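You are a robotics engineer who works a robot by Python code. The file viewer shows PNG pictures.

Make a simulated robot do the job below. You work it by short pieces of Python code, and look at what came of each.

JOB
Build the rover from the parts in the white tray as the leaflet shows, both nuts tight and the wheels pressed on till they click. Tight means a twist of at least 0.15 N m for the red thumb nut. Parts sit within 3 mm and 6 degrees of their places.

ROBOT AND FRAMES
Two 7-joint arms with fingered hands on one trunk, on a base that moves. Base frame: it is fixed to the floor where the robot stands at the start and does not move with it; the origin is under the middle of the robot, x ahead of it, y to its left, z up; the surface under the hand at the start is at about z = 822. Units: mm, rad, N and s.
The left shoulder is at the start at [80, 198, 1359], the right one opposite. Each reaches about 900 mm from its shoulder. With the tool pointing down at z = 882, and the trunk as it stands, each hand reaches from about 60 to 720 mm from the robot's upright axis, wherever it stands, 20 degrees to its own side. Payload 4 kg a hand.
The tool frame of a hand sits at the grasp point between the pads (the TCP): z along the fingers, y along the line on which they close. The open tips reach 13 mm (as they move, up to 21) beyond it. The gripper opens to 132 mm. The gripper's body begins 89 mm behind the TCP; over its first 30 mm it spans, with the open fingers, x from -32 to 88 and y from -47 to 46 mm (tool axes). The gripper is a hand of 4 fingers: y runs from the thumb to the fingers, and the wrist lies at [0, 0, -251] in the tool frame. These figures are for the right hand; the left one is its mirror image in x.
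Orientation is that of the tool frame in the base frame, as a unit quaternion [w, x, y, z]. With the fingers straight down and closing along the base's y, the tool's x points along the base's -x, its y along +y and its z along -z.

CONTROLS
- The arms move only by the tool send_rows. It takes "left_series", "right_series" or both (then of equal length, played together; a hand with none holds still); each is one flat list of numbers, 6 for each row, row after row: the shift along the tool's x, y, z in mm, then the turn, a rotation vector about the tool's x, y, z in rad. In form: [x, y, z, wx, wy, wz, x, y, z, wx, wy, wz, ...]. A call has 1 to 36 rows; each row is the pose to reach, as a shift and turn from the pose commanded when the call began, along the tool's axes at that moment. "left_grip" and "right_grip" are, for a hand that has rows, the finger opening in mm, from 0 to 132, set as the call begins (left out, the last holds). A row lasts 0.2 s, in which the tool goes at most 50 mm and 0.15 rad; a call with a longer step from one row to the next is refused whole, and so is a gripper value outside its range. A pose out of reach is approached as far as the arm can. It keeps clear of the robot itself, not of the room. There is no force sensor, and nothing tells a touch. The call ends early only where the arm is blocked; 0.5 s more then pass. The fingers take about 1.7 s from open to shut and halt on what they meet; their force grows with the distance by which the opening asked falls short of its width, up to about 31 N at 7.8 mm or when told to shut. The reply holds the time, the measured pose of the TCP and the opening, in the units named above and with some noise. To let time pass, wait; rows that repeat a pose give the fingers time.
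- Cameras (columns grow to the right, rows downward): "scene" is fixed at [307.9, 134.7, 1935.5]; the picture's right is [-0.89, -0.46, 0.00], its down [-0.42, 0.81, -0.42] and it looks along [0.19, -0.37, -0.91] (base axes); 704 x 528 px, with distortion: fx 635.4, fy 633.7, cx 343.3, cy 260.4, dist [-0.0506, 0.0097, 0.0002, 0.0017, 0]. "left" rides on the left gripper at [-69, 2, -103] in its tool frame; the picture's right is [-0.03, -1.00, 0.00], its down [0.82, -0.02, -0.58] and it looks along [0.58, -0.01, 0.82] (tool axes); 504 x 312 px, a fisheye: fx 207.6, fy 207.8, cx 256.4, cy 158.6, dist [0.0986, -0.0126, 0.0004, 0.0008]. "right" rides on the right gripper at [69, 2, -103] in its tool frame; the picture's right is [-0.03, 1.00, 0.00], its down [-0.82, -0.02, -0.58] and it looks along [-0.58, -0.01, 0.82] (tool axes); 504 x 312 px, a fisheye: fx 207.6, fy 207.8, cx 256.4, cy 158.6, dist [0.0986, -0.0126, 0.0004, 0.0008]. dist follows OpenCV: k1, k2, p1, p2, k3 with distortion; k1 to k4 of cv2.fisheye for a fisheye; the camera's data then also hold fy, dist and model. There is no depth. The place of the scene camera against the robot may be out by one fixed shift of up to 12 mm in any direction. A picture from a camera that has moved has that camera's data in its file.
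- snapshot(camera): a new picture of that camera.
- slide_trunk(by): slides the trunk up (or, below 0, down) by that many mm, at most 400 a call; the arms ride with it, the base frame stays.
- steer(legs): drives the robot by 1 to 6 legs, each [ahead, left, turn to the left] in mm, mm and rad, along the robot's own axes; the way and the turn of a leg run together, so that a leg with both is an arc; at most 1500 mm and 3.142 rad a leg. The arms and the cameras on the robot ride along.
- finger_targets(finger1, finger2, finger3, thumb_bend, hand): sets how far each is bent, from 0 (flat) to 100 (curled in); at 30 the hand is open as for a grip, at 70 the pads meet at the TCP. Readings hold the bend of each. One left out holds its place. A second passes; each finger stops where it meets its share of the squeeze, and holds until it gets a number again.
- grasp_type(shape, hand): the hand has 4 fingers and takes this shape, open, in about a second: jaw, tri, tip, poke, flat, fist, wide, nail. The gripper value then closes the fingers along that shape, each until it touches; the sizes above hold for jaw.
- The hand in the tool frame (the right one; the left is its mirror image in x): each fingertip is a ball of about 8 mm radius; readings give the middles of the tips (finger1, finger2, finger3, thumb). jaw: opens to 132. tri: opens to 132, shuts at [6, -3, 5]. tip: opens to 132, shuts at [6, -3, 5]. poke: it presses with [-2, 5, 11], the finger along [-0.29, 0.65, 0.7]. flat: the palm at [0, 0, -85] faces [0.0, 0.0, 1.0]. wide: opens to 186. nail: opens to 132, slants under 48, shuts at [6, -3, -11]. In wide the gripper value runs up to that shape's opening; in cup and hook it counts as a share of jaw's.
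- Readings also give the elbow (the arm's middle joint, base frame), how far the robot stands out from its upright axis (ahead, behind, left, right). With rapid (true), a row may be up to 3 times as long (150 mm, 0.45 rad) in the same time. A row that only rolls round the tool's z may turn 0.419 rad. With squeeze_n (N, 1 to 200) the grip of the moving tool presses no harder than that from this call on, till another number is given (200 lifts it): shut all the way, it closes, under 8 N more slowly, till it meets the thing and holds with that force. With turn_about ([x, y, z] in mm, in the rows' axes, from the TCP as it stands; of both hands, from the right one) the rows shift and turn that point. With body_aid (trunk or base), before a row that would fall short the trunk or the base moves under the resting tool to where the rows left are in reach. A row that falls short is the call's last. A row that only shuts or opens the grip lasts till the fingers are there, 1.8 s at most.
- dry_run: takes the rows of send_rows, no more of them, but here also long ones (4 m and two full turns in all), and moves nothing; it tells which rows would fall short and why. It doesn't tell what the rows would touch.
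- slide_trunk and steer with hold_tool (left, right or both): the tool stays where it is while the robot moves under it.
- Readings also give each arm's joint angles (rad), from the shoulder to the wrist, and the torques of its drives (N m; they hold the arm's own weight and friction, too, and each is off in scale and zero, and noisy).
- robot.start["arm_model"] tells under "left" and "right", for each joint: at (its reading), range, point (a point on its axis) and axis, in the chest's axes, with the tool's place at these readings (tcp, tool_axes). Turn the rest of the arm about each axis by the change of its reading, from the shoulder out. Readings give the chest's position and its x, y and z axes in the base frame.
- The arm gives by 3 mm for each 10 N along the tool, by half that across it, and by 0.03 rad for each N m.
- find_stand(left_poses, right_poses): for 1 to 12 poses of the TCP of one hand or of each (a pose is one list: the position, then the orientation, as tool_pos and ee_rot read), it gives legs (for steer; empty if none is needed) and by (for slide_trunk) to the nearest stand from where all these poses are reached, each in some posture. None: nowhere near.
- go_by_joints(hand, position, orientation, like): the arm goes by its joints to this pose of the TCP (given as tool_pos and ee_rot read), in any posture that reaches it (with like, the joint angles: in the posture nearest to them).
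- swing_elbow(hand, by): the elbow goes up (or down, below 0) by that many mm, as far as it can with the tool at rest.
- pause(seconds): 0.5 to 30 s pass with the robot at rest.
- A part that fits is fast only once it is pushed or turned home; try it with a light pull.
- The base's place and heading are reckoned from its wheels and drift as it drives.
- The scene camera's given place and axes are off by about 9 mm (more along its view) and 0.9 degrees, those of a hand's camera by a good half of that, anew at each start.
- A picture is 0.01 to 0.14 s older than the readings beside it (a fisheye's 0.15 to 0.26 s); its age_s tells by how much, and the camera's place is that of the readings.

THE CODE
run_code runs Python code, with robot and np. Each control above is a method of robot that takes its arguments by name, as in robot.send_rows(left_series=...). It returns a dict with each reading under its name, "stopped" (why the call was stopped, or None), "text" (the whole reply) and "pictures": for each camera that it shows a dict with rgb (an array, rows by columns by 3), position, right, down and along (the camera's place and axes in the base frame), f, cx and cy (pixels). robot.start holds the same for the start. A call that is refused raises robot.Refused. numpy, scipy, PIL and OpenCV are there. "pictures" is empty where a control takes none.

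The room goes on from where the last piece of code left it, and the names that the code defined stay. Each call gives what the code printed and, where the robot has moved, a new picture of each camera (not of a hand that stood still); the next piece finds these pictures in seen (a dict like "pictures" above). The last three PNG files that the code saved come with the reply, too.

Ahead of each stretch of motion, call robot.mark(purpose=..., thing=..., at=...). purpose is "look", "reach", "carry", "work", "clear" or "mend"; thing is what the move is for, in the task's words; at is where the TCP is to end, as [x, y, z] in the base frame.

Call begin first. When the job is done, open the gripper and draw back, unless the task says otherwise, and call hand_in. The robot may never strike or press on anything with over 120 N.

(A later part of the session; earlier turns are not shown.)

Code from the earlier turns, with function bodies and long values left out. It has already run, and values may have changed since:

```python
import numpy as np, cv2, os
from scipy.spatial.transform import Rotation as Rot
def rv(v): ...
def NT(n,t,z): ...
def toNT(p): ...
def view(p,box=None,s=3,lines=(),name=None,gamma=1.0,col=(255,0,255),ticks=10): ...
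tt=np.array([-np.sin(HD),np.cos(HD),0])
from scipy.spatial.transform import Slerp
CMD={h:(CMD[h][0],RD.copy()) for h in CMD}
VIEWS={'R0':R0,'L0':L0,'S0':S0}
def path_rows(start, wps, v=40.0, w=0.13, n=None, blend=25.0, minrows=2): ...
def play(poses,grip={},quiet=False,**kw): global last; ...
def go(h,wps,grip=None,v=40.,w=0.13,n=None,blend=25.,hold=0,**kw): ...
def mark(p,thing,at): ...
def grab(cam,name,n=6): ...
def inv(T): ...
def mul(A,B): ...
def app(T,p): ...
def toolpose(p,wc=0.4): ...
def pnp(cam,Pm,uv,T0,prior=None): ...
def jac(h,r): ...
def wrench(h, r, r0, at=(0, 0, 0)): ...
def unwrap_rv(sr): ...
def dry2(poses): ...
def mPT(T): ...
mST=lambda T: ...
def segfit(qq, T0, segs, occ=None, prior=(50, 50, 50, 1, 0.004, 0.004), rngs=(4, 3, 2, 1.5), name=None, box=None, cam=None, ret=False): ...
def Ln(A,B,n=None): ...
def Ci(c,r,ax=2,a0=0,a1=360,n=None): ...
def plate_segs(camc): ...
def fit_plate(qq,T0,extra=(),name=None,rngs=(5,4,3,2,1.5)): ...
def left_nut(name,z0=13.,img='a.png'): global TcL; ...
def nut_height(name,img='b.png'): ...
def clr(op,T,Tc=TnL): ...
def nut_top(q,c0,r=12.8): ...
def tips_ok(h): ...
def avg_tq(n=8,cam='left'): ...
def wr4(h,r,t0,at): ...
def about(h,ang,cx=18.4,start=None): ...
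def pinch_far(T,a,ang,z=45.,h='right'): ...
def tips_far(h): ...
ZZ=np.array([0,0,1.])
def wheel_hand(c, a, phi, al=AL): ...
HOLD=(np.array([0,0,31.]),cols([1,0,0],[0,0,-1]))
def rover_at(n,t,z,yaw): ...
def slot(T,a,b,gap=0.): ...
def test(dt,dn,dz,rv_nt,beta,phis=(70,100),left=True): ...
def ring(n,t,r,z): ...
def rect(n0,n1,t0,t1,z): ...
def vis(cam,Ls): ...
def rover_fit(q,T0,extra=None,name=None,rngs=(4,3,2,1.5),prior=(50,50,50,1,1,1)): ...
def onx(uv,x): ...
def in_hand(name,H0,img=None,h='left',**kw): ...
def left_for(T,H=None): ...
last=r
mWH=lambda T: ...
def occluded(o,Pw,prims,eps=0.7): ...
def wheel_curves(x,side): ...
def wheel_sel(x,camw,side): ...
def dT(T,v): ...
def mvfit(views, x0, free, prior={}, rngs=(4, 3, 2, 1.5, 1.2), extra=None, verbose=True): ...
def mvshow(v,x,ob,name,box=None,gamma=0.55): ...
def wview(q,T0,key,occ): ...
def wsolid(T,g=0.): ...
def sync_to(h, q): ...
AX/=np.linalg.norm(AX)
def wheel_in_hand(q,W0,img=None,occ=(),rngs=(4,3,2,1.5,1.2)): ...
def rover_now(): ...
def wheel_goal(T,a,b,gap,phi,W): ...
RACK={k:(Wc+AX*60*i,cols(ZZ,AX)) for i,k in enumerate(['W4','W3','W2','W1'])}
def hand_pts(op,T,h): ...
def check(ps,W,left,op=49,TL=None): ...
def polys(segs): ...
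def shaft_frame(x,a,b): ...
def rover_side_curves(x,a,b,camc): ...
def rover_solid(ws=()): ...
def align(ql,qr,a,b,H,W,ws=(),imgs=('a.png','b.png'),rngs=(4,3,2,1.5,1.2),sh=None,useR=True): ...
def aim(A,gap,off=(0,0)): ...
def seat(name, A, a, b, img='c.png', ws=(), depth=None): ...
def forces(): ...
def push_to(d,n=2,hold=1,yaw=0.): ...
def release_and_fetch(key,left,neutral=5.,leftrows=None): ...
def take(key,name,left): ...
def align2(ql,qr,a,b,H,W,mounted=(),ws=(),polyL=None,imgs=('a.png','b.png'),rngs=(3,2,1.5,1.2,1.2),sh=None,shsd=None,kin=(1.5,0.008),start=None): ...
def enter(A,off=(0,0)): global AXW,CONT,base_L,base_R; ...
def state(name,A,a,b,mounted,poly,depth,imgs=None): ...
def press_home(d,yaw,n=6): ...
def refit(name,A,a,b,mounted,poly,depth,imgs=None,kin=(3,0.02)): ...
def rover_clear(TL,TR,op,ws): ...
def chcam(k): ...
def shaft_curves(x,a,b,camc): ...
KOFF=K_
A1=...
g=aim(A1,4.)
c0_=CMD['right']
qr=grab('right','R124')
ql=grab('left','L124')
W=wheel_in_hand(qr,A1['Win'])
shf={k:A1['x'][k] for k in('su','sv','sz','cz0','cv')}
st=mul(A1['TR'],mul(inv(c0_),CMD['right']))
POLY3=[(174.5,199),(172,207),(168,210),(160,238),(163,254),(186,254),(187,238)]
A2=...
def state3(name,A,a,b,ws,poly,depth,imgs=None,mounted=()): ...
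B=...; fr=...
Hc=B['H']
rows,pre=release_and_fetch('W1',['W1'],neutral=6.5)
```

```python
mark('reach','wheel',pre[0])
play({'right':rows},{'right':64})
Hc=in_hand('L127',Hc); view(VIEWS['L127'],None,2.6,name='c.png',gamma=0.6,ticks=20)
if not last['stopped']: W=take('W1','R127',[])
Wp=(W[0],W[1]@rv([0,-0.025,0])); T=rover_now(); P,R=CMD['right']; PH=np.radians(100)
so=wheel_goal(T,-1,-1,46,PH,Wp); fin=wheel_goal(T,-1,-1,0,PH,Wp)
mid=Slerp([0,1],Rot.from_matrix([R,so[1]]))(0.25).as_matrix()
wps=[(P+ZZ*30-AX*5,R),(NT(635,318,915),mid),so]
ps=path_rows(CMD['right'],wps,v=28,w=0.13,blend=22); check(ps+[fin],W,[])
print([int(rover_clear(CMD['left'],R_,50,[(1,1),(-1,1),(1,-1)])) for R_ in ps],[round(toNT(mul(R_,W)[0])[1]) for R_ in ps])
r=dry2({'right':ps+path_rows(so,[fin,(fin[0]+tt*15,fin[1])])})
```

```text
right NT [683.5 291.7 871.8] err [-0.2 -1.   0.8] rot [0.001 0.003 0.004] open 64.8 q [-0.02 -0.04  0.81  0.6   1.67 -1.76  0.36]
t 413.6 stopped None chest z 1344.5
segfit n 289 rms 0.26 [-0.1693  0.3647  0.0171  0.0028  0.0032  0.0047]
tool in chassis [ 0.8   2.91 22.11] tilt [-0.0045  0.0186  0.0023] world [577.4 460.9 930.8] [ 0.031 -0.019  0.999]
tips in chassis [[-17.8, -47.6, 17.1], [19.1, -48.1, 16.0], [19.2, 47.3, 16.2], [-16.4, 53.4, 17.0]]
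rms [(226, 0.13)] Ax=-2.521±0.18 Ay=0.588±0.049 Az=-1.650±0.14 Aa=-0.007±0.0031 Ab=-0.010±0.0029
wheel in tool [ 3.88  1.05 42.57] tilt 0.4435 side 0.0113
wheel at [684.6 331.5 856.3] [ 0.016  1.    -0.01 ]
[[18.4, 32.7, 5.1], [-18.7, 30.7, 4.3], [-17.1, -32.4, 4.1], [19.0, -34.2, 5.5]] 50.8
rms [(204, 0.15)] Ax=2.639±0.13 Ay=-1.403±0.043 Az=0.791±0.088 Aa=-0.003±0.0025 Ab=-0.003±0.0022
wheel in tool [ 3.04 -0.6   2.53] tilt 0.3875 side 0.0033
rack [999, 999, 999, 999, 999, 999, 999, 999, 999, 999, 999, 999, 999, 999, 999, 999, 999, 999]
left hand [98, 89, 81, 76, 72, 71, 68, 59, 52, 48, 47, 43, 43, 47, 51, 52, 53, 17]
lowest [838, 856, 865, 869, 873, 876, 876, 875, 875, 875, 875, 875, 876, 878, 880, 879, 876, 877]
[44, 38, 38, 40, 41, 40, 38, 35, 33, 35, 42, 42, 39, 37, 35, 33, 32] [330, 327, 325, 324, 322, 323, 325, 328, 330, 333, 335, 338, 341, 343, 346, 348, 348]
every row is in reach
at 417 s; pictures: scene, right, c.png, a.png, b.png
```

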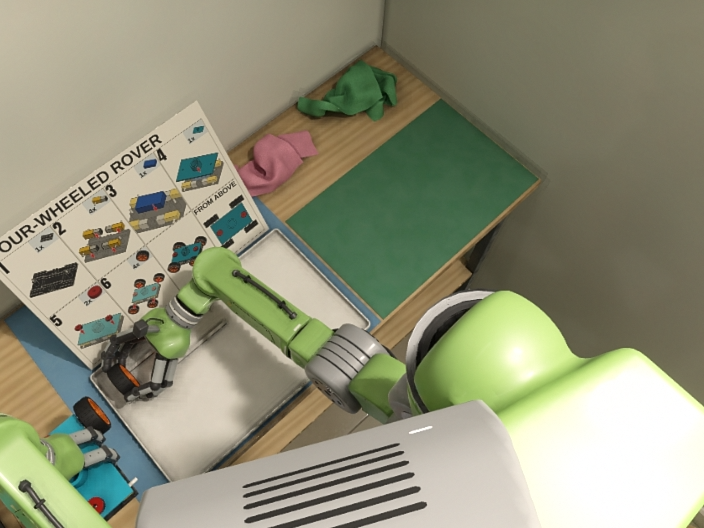

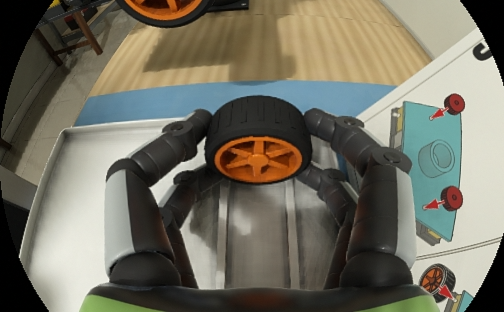

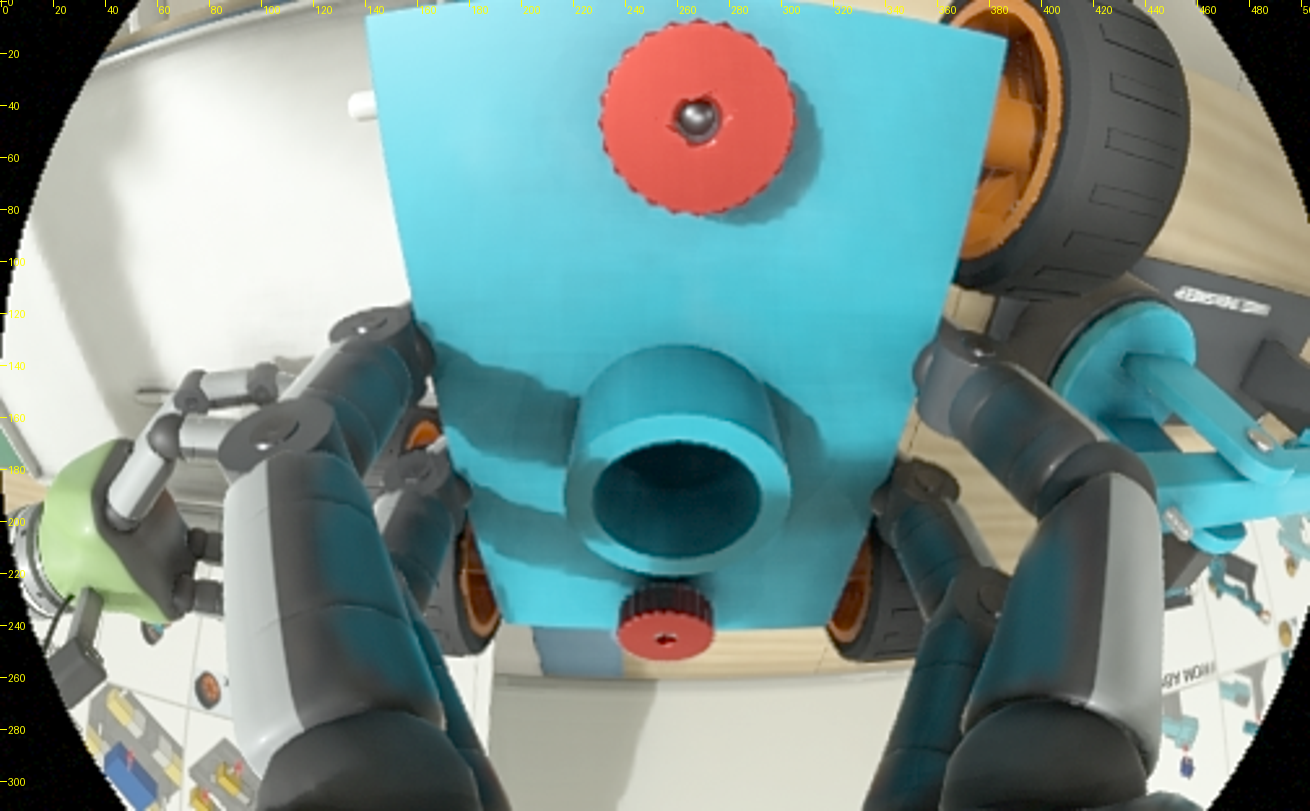

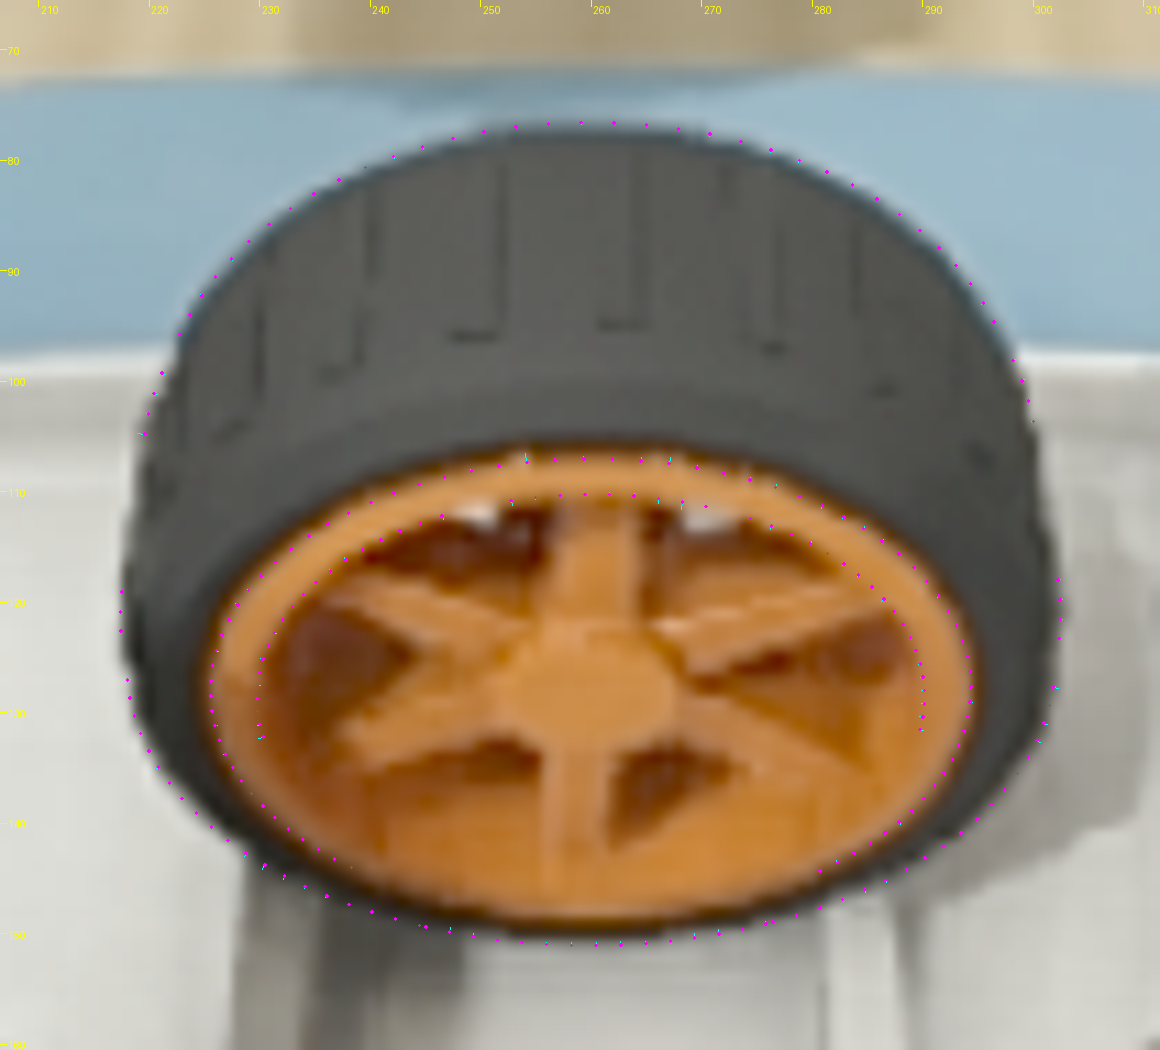

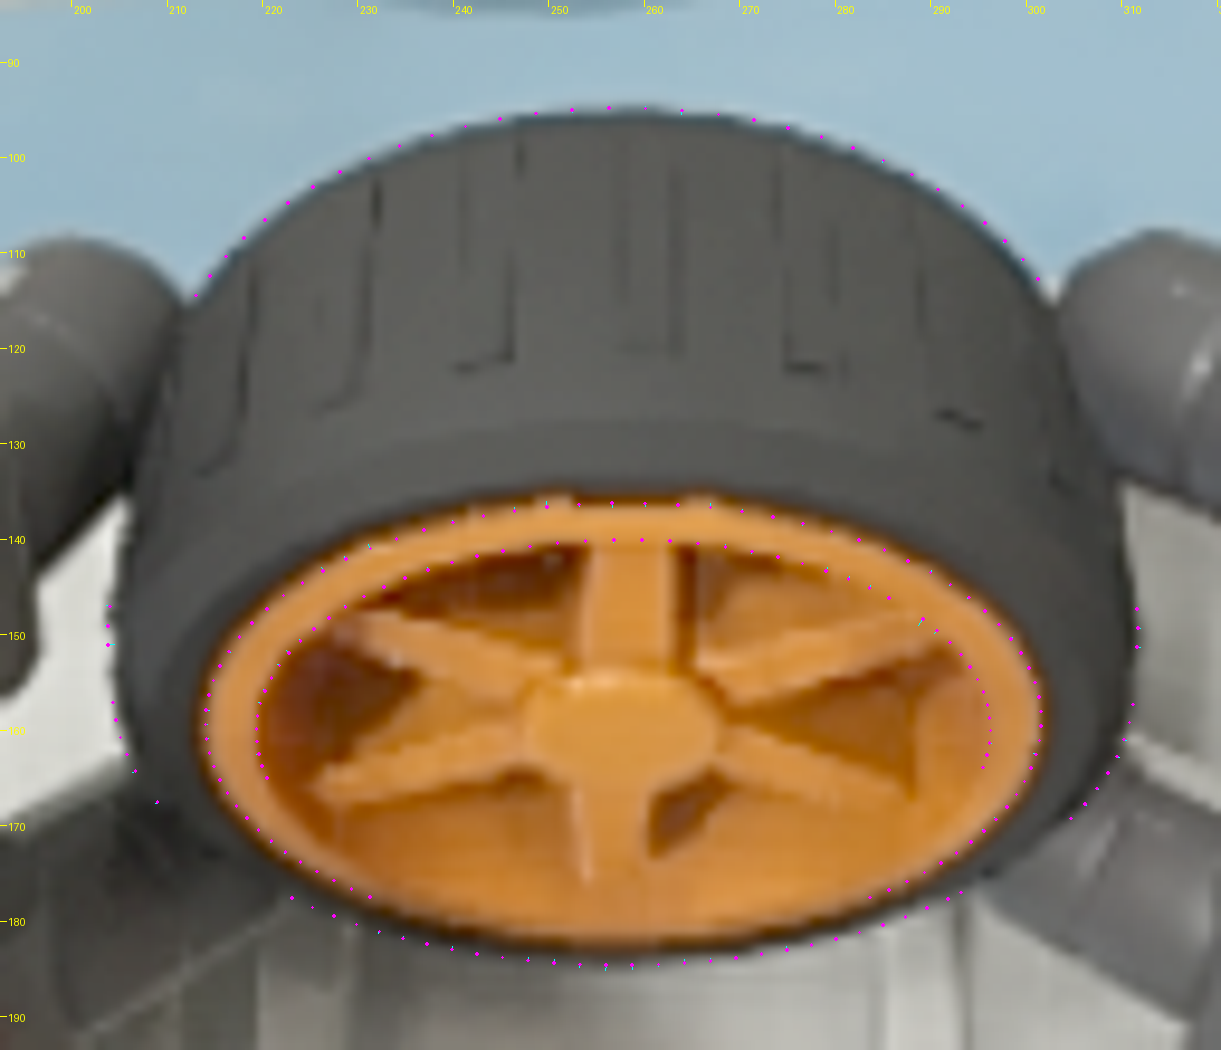

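```python
mark('carry','wheel',so[0]); play({'right':ps+[ps[-1]]*2})
qr=grab('right','R128'); ql=grab('left','L128'); FREE=dict(last)
W=wheel_in_hand(qr,Wp); KOFF=(A2['Tch'][1]@np.array([0.8,-0.6,-2.0]),KOFF[1])
view(qr,(190,0,330,130),8,name='c.png',gamma=0.5)
A1=align3(ql,qr,-1,-1,Hc,W,mounted=[(1,-1)],ws=[(1,1),(-1,1)],rngs=(5,4,3,2,1.5,1.2,1.2),kin=(2,0.008),sh=dict(su=-0.5,sv=-0.3))
```

```text
right NT [518.6 345.4 946.9] err [ 1.   0.4 -0.2] rot [ 0.001 -0.    -0.001] open 50.8 q [-0.3  -0.7   0.52  1.5   2.14 -1.13 -1.76]
t 420.8 stopped None chest z 1344.1
rms [(196, 0.26)] Ax=0.413±0.13 Ay=-0.003±0.044 Az=0.072±0.095 Aa=-0.000±0.0027 Ab=-0.010±0.0024
wheel in tool [ 3.45 -0.61  2.45] tilt 0.3528 side 0.0036
segfit n 288 rms 0.30 [ 0.137  -0.3184  0.0365  0.     -0.0053 -0.0083]
rms [(534, 0.25), (429, 0.25)] Lx=-0.185±0.12 Ly=-0.065±0.088 Lz=0.057±0.061 La=-0.001±0.00076 Lb=0.002±0.0011 Lc=0.000±0.0007 Wx=-0.808±0.11 Wy=0.918±0.14 Wz=-0.275±0.12 Wa=-0.004±0.0022 Wb=-0.004±0.0023 Rx=0.109±0.11 Ry=-0.034±0.04 Rz=-0.057±0.094 Ra=0.004±0.0017 Rb=0.002±0.0018 Rc=0.004±0.0025 su=-0.235±0.16 sv=-0.103±0.15 sz=0.401±0.12 sa=-0.001±0.0093 cv=-0.297±0.4 cz0=0.569±0.13 M0x=0.193±0.3 M0y=-0.767±0.38 M0z=0.350±0.21 M0a=-0.026±0.0071 M0b=-0.013±0.0082
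bore from shaft tip: along 36.21, aside u 2.56 z -1.58; wheel axis error u 0.0095 z 0.0095; hub face |v| 99.00 | vs joints [ 0.5 -0.3  1. ] [ 0.0007  0.004  -0.0016]
at 421 s; pictures: scene, right, c.png, a.png, b.png
```

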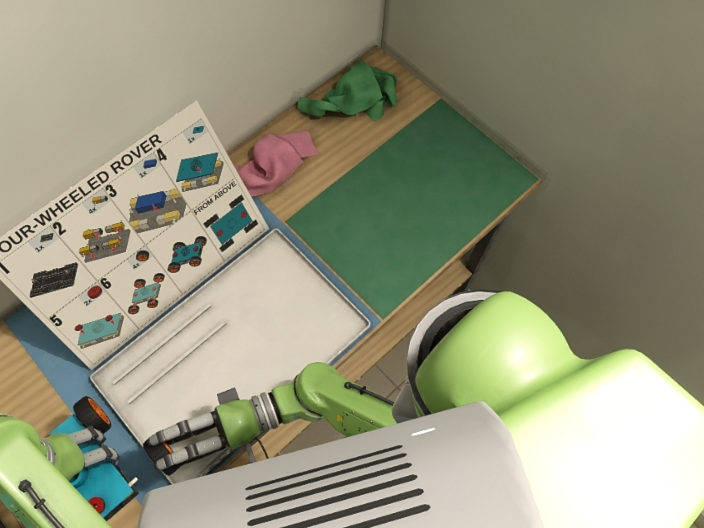

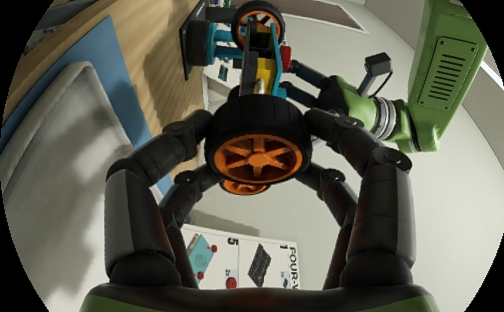

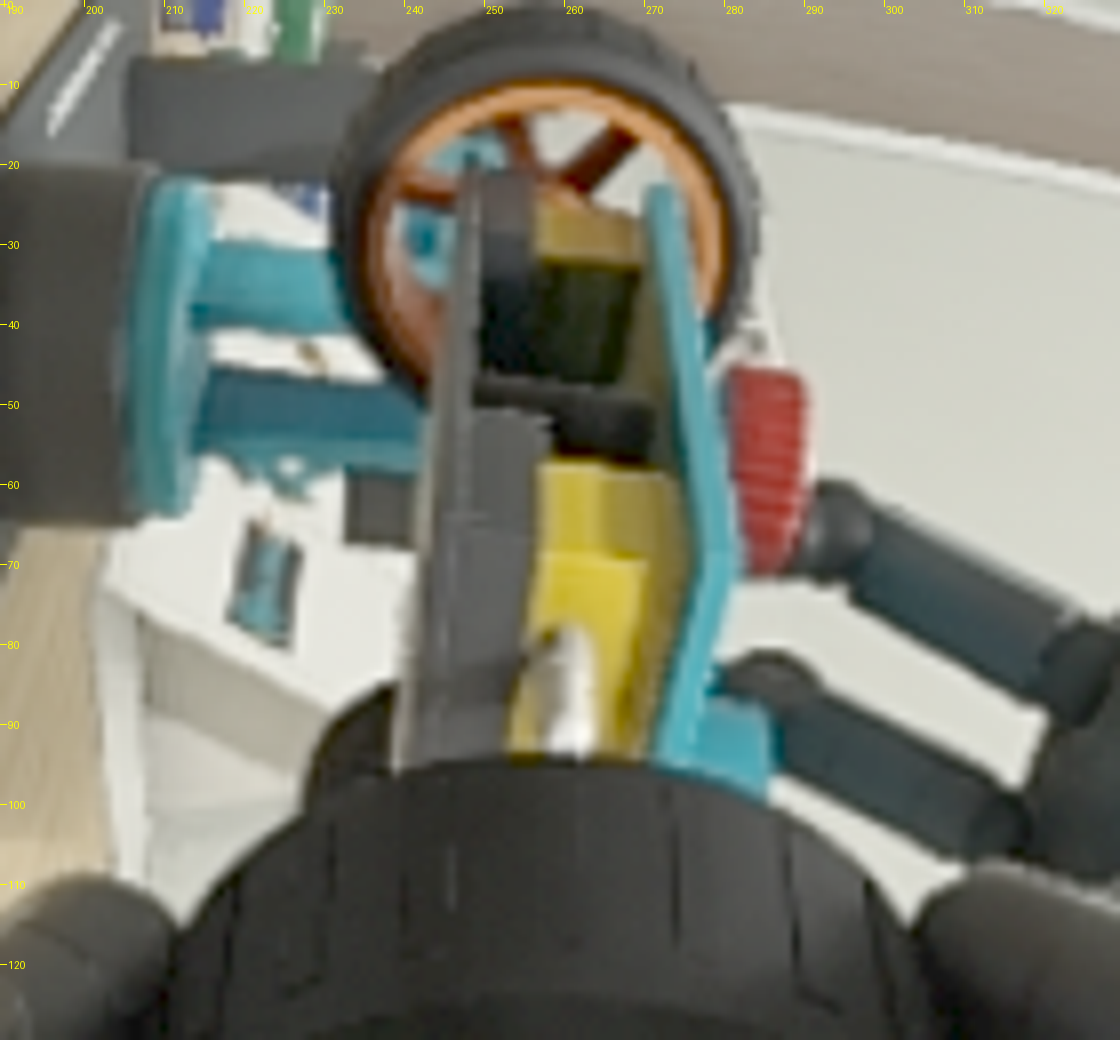

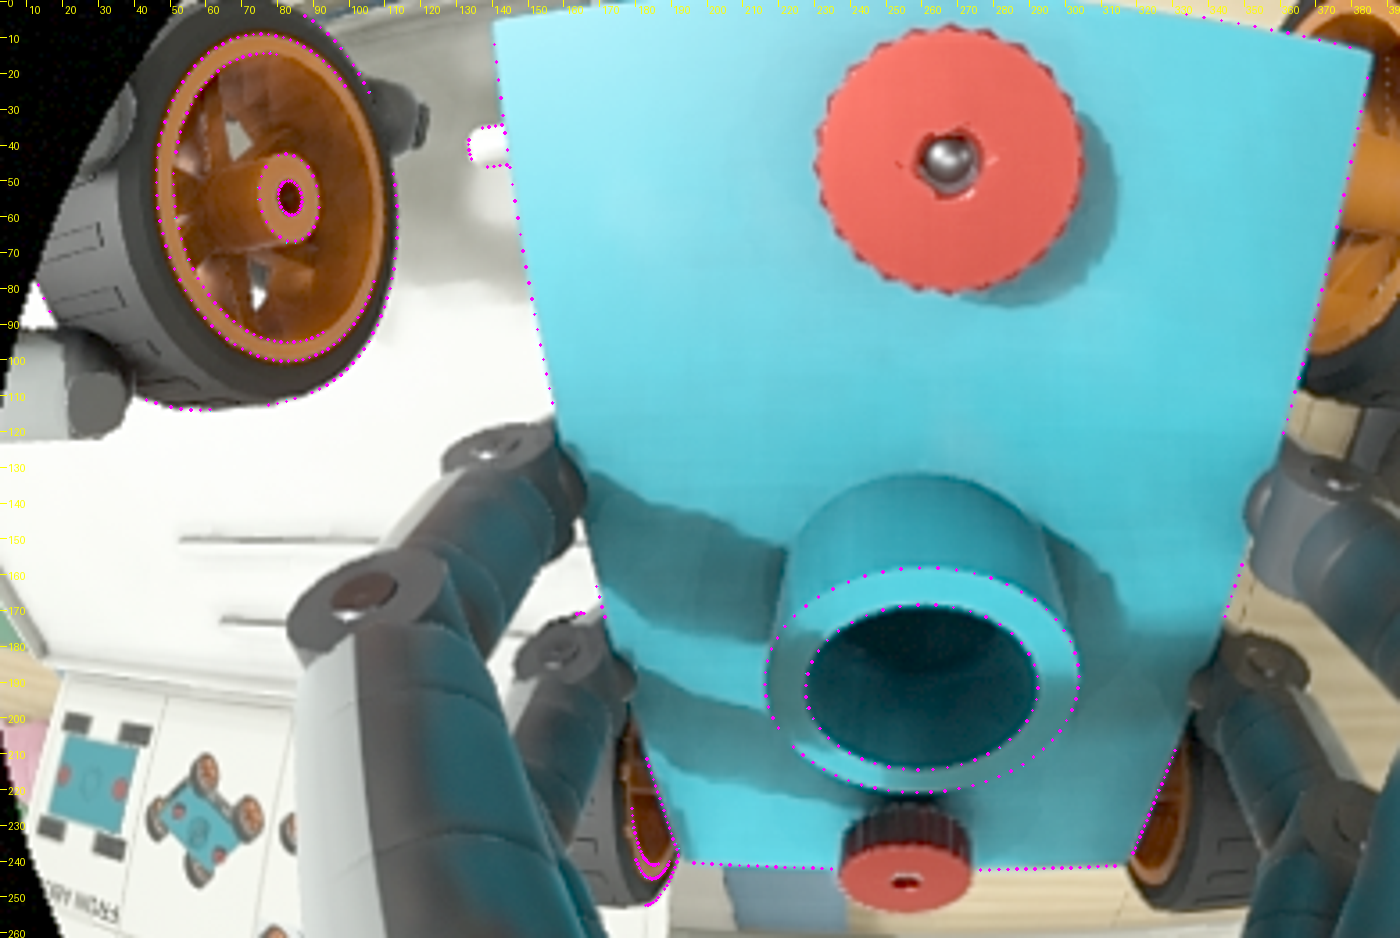

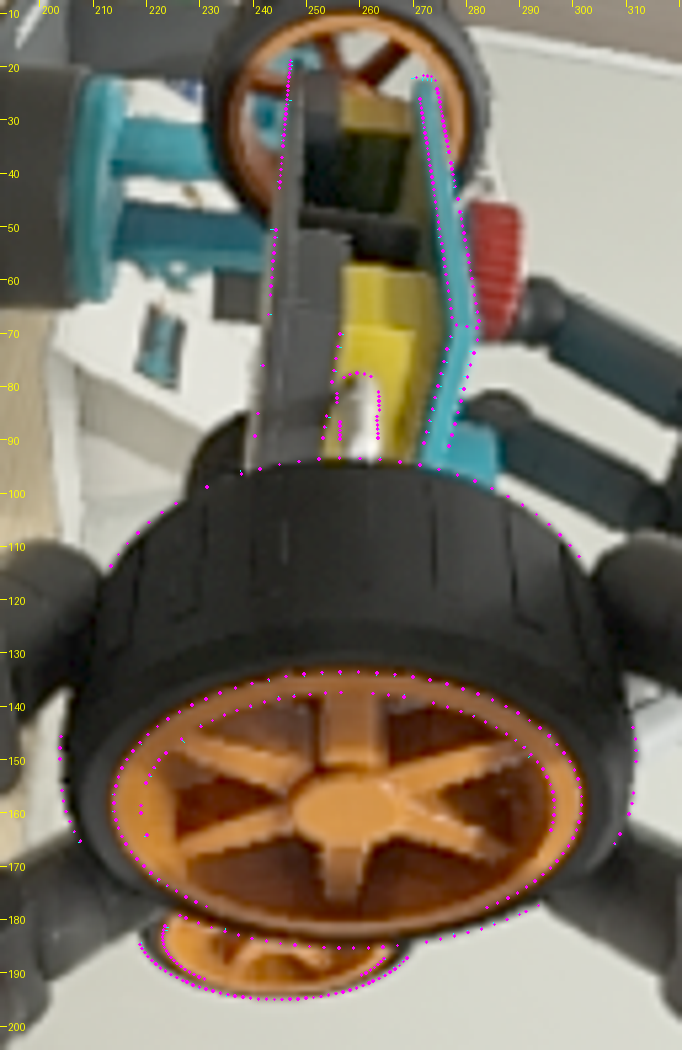

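```python
g=aim(A1,4.); mark('carry','wheel',g[0]); c0_=CMD['right']
go('right',g,v=12,hold=2,quiet=True)
qr=grab('right','R129'); ql=grab('left','L129'); FREE=dict(last)
W=wheel_in_hand(qr,A1['Win']); shf={k:A1['x'][k] for k in('su','sv','sz','cz0','cv')}
st=mul(A1['TR'],mul(inv(c0_),CMD['right']))
A2=align3(ql,qr,-1,-1,A1['H'],W,mounted=[(1,-1)],ws=[(1,1),(-1,1)],sh=shf,shsd=dict(su=0.3,sv=0.3,sz=0.15,cz0=0.15),start=st,kin=(2,0.008))
view(ql,(100,15,170,75),15,name='c.png',gamma=0.7); print(last['chest position'])
```

```text
rms [(184, 0.26)] Ax=0.215±0.14 Ay=0.077±0.048 Az=-0.058±0.1 Aa=0.006±0.0029 Ab=-0.007±0.0026
wheel in tool [ 3.55 -0.5   2.41] tilt 0.3437 side 0.0010
segfit n 287 rms 0.30 [-0.0859 -0.0215 -0.0292  0.0039  0.0001  0.0004]
rms [(480, 0.25), (458, 0.26)] Lx=-0.115±0.13 Ly=-0.017±0.085 Lz=0.046±0.063 La=-0.000±0.00075 Lb=0.001±0.0011 Lc=-0.000±0.00071 Wx=-0.269±0.09 Wy=0.609±0.14 Wz=-0.245±0.11 Wa=0.001±0.0022 Wb=-0.001±0.0023 Rx=0.136±0.12 Ry=0.010±0.043 Rz=-0.067±0.098 Ra=0.001±0.0018 Rb=0.002±0.002 Rc=0.001±0.0022 su=-0.313±0.15 sv=-0.103±0.16 sz=0.404±0.15 sa=-0.001±0.0093 cv=-0.297±0.4 cz0=0.665±0.1 M0x=0.380±0.24 M0y=-1.021±0.33 M0z=0.391±0.14 M0a=-0.031±0.0038 M0b=-0.014±0.0038
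bore from shaft tip: along 4.30, aside u 0.13 z 0.61; wheel axis error u 0.0099 z -0.0056; hub face |v| 67.10 | vs joints [ 0.8 -0.5  0.8] [0.0007 0.0041 0.0028]
[251.1, 182.7, 1344.1]
at 423 s; pictures: scene, right, a.png, b.png, c.png
```

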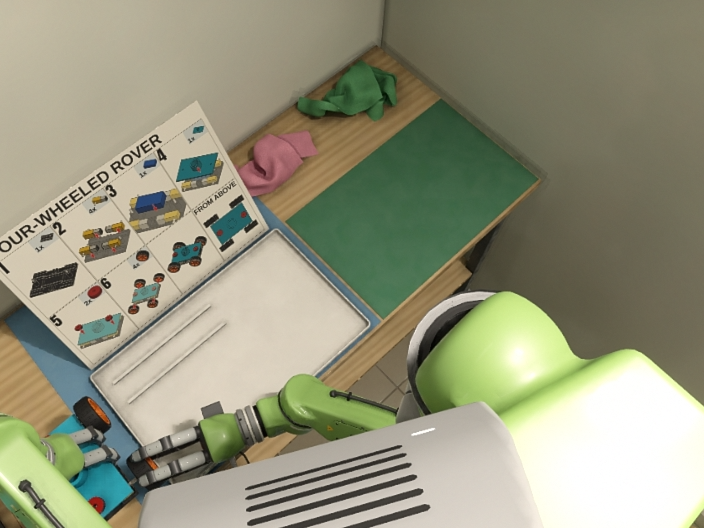

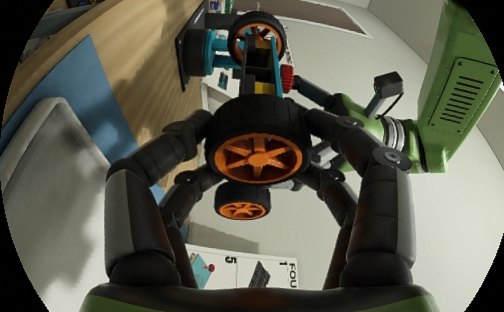

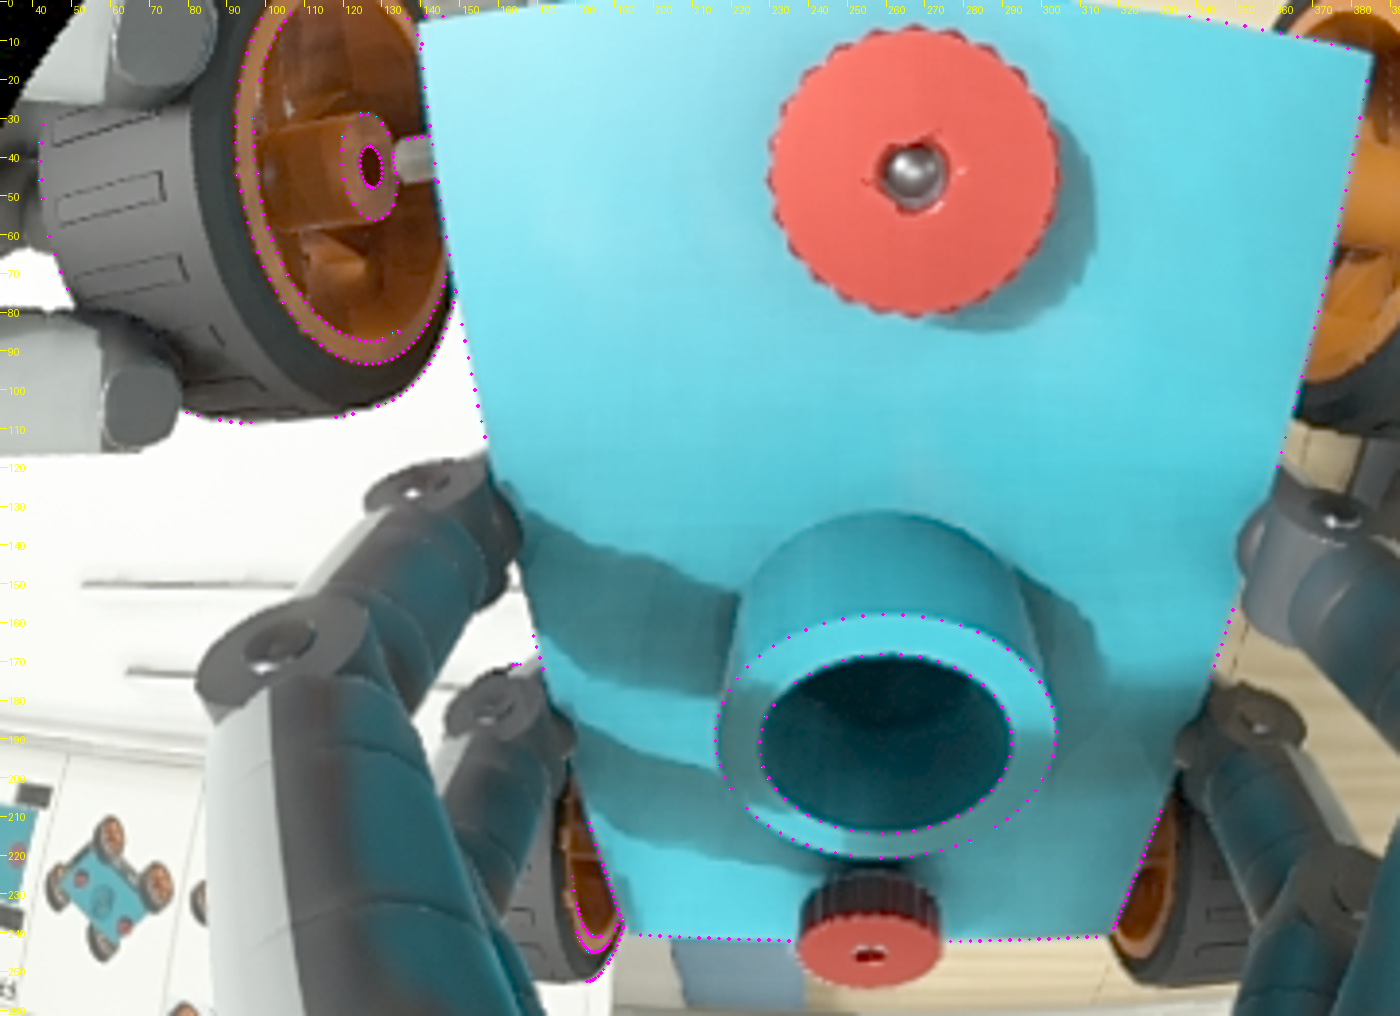

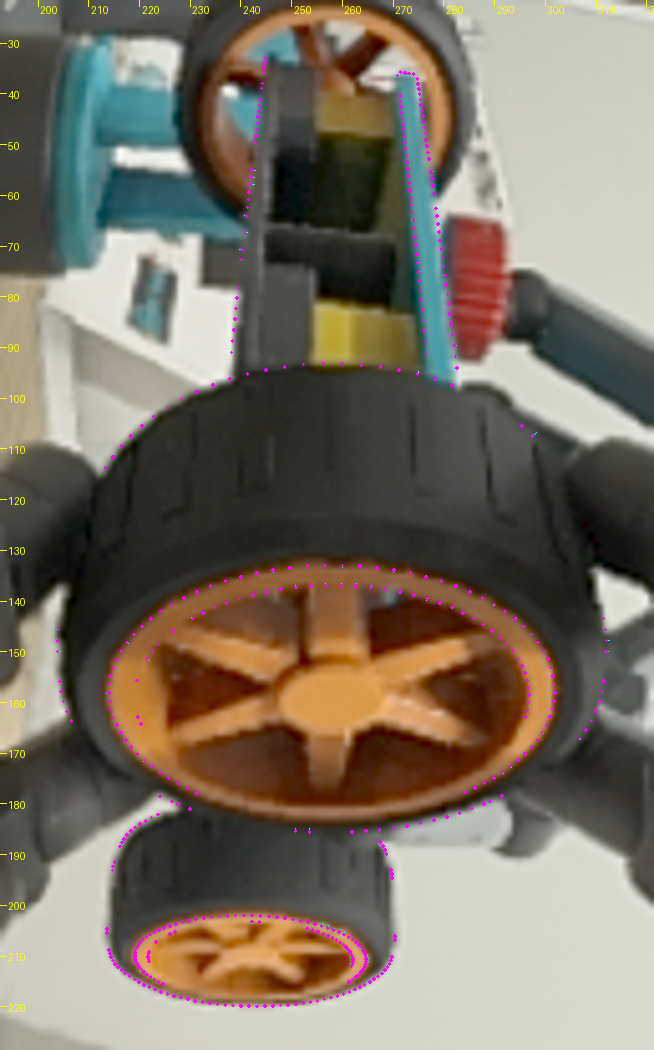

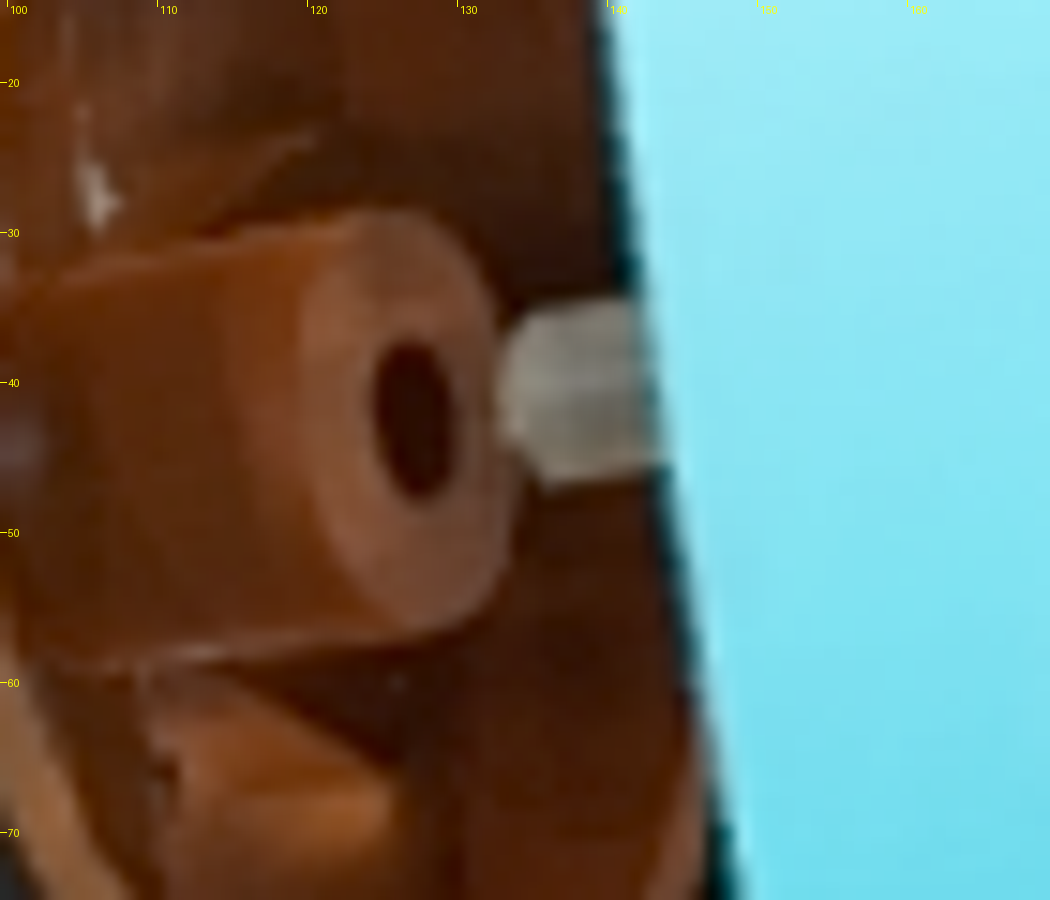

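```python
fr,fl=enter(A2,off=(0,0.1)); WS=[(1,1),(-1,1)]
B=state3('S130',A2,-1,-1,WS,None,5.,mounted=[(1,-1)])
if fr[1]<2.2 and not last['stopped']:
    fr,fl=press_home(21.,0.05)
    B=state3('S131',B,-1,-1,WS,None,9.8,mounted=[(1,-1)])
    if not last['stopped']:
        fr,fl=press_home(2.,0.,n=5)
        B=state3('S132',B,-1,-1,WS,None,9.5,imgs=('a.png','b.png'),mounted=[(1,-1)])
```

```text
t 424.4 None force right [ 0.1  0.6 -0.1] left [ 1.1 -0.7 -3. ]
rms [(196, 0.26)] Ax=0.174±0.13 Ay=-0.001±0.046 Az=-0.066±0.1 Aa=0.001±0.0028 Ab=0.001±0.0025
wheel in tool [ 3.59 -0.51  2.4 ] tilt 0.3424 side 0.0011
segfit n 295 rms 0.57 [ 0.0491  0.0418 -0.0313  0.0006  0.001  -0.0005]
segfit n 289 rms 0.29 [-0.0224 -0.0069  0.0076 -0.0001 -0.0001  0.0002]
rms [(410, 0.25), (463, 0.25)] Lx=-0.114±0.13 Ly=-0.016±0.086 Lz=0.033±0.062 La=-0.000±0.00075 Lb=0.001±0.0011 Lc=-0.000±0.00071 Wx=0.043±0.094 Wy=0.089±0.15 Wz=0.258±0.13 Wa=-0.003±0.003 Wb=0.006±0.0026 Rx=0.093±0.12 Ry=0.035±0.045 Rz=-0.054±0.096 Ra=-0.001±0.0025 Rb=0.001±0.002 Rc=-0.001±0.0019 su=-0.314±0.01 sv=-0.103±0.01 sz=0.403±0.01 sa=-0.000±0.001 cv=-0.297±0.4 cz0=0.598±0.1 M0x=0.229±0.2 M0y=-0.598±0.31 M0z=0.292±0.14 M0a=-0.037±0.0037 M0b=-0.016±0.0038
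bore from shaft tip: along -5.26, aside u -0.03 z 0.02; wheel axis error u 0.0032 z -0.0042; hub face |v| 57.54 | vs joints [ 0.8 -0.7  1. ] [-0.0002  0.0077  0.0032]
   rover in hand [ 1.   3.2 22.1] [-0.012  0.011  0.005]
push 21.0 t 426.1 None force right [ 0.4 20.4 -0.9] left [  0.4 -17.7  -0.1]
rms [(207, 0.26)] Ax=0.216±0.13 Ay=0.035±0.044 Az=-1.048±0.095 Aa=-0.003±0.0028 Ab=-0.001±0.0024
wheel in tool [ 3.37 -0.51  1.42] tilt 0.3400 side 0.0034
segfit n 296 rms 0.53 [ 0.2999  3.7622 -0.2887 -0.0172  0.0162 -0.0011]
segfit n 290 rms 0.29 [ 0.0011  0.0013 -0.0035  0.     -0.     -0.    ]
rms [(384, 0.25), (475, 0.25)] Lx=-0.120±0.14 Ly=-0.015±0.09 Lz=0.041±0.062 La=-0.000±0.00078 Lb=0.001±0.0012 Lc=0.000±0.00075 Wx=0.121±0.12 Wy=0.815±0.16 Wz=0.445±0.13 Wa=0.028±0.0034 Wb=0.006±0.0025 Rx=0.100±0.12 Ry=0.027±0.045 Rz=-0.064±0.093 Ra=-0.001±0.0027 Rb=0.001±0.002 Rc=-0.008±0.0018 su=-0.314±0.01 sv=-0.103±0.01 sz=0.403±0.01 sa=-0.000±0.001 cv=-0.296±0.4 cz0=0.654±0.096 M0x=0.536±0.19 M0y=-0.679±0.27 M0z=0.377±0.13 M0a=-0.028±0.0034 M0b=-0.030±0.0037
bore from shaft tip: along -10.24, aside u -0.23 z 0.35; wheel axis error u 0.0023 z -0.0328; hub face |v| 52.56 | vs joints [1.3 0.4 1.8] [-0.0031  0.0075  0.0018]
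   rover in hand [ 0.8 -0.2 22.3] [ 0.003  0.01  -0.013]
push 2.0 t 427.5 None force right [-2.3 -3.9  1.5] left [ 4.8  4.8 -5.1]
rms [(204, 0.25)] Ax=0.029±0.12 Ay=-0.091±0.044 Az=0.904±0.095 Aa=0.001±0.0027 Ab=0.011±0.0023
wheel in tool [ 3.63 -0.62  2.36] tilt 0.3498 side 0.0008
segfit n 291 rms 0.49 [-0.3576 -2.122   0.1916  0.016  -0.0019  0.0095]
segfit n 287 rms 0.28 [-0.0205 -0.0156  0.0179 -0.0001 -0.0004  0.0001]
rms [(381, 0.26), (472, 0.25)] Lx=-0.095±0.13 Ly=0.004±0.091 Lz=0.025±0.064 La=-0.000±0.0008 Lb=0.001±0.0012 Lc=0.000±0.00076 Wx=-0.151±0.12 Wy=0.255±0.16 Wz=0.141±0.13 Wa=-0.019±0.0033 Wb=0.009±0.0025 Rx=0.028±0.11 Ry=0.029±0.044 Rz=-0.018±0.089 Ra=-0.002±0.0026 Rb=0.000±0.0019 Rc=-0.002±0.0019 su=-0.314±0.01 sv=-0.103±0.01 sz=0.403±0.01 sa=0.000±0.001 cv=-0.296±0.4 cz0=0.641±0.097 M0x=0.469±0.19 M0y=-0.764±0.29 M0z=0.213±0.14 M0a=-0.029±0.0036 M0b=-0.026±0.0038
bore from shaft tip: along -9.65, aside u -0.03 z 0.06; wheel axis error u -0.0101 z -0.0159; hub face |v| 53.15 | vs joints [ 1.1 -0.4  1.3] [-0.0022  0.005   0.0061]
   rover in hand [ 1.   1.9 22.1] [-0.     0.02   0.003]
at 428 s; pictures: scene, right, a.png, b.png
```

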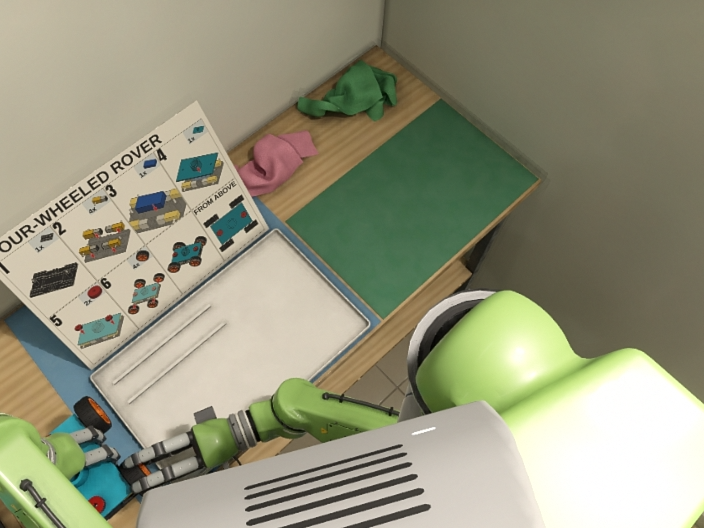

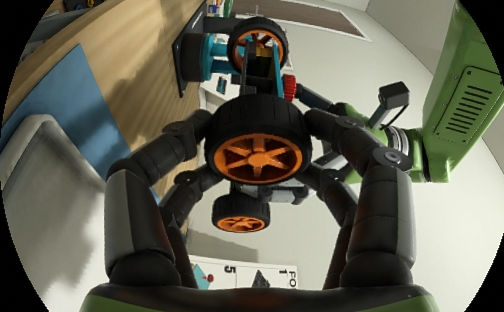

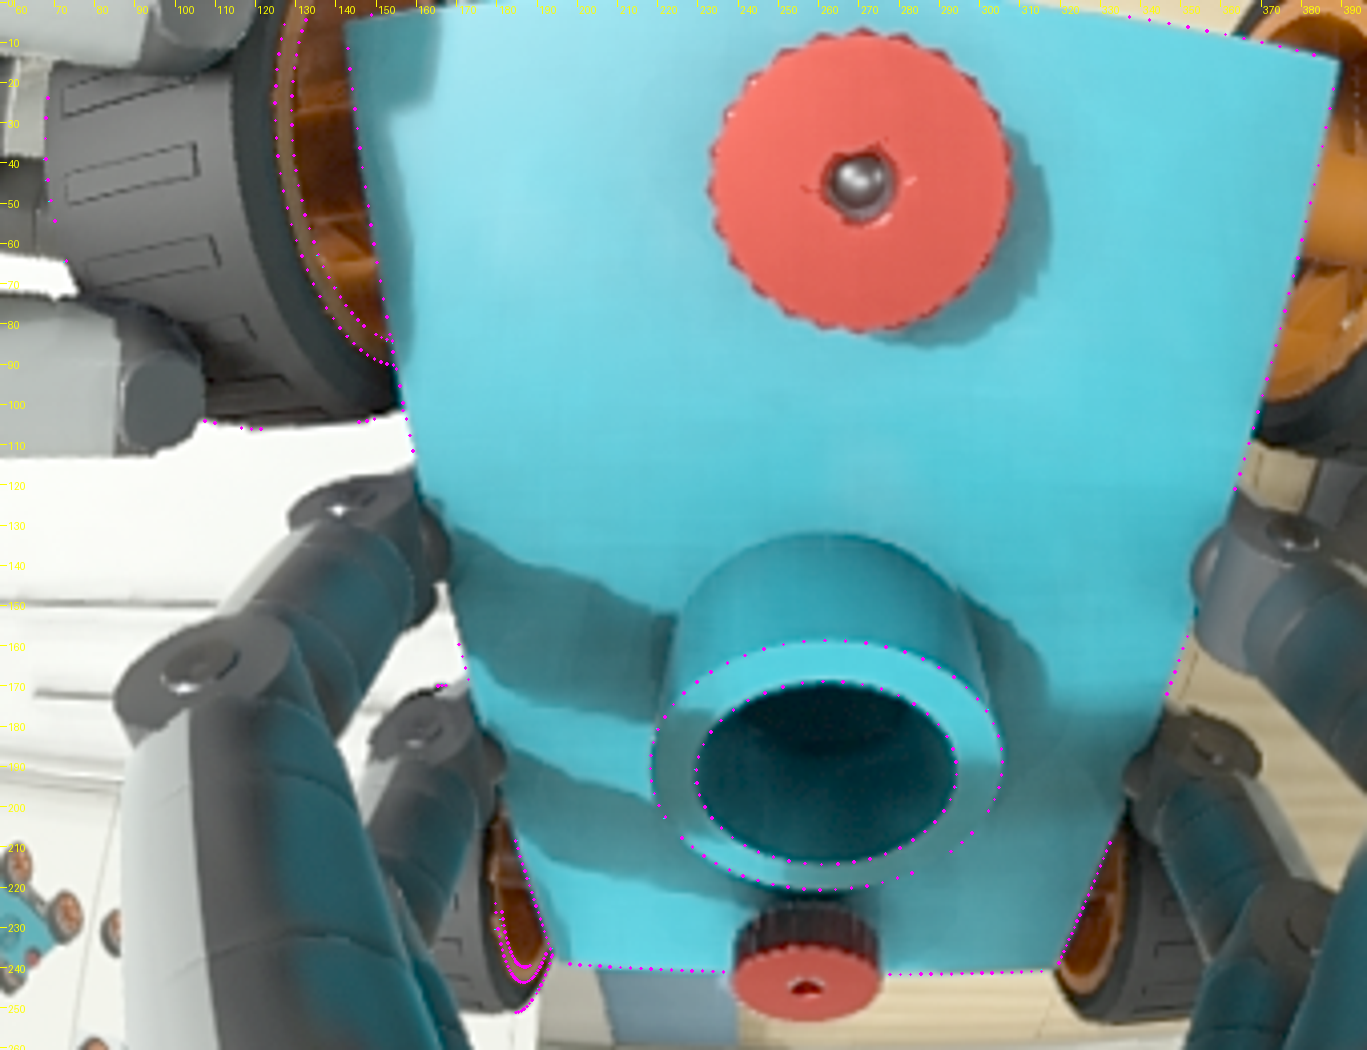

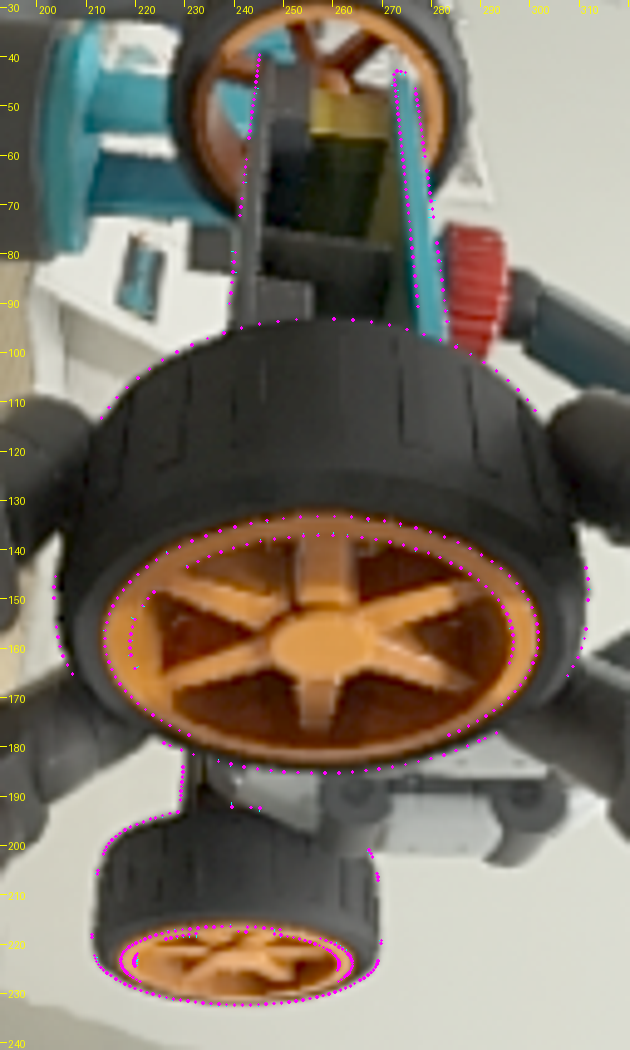

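```python
s=robot.snapshot(camera='scene')['pictures']['scene']; view(s,s=1.6,name='a.png',ticks=50)
s=robot.snapshot(camera='left')['pictures']['left']; view(s,s=2,name='b.png',ticks=50,gamma=0.7)
s=robot.snapshot(camera='right')['pictures']['right']; view(s,s=2,name='c.png',ticks=50,gamma=0.7)
```

```text
at 428 s; pictures: a.png, b.png, c.png
```

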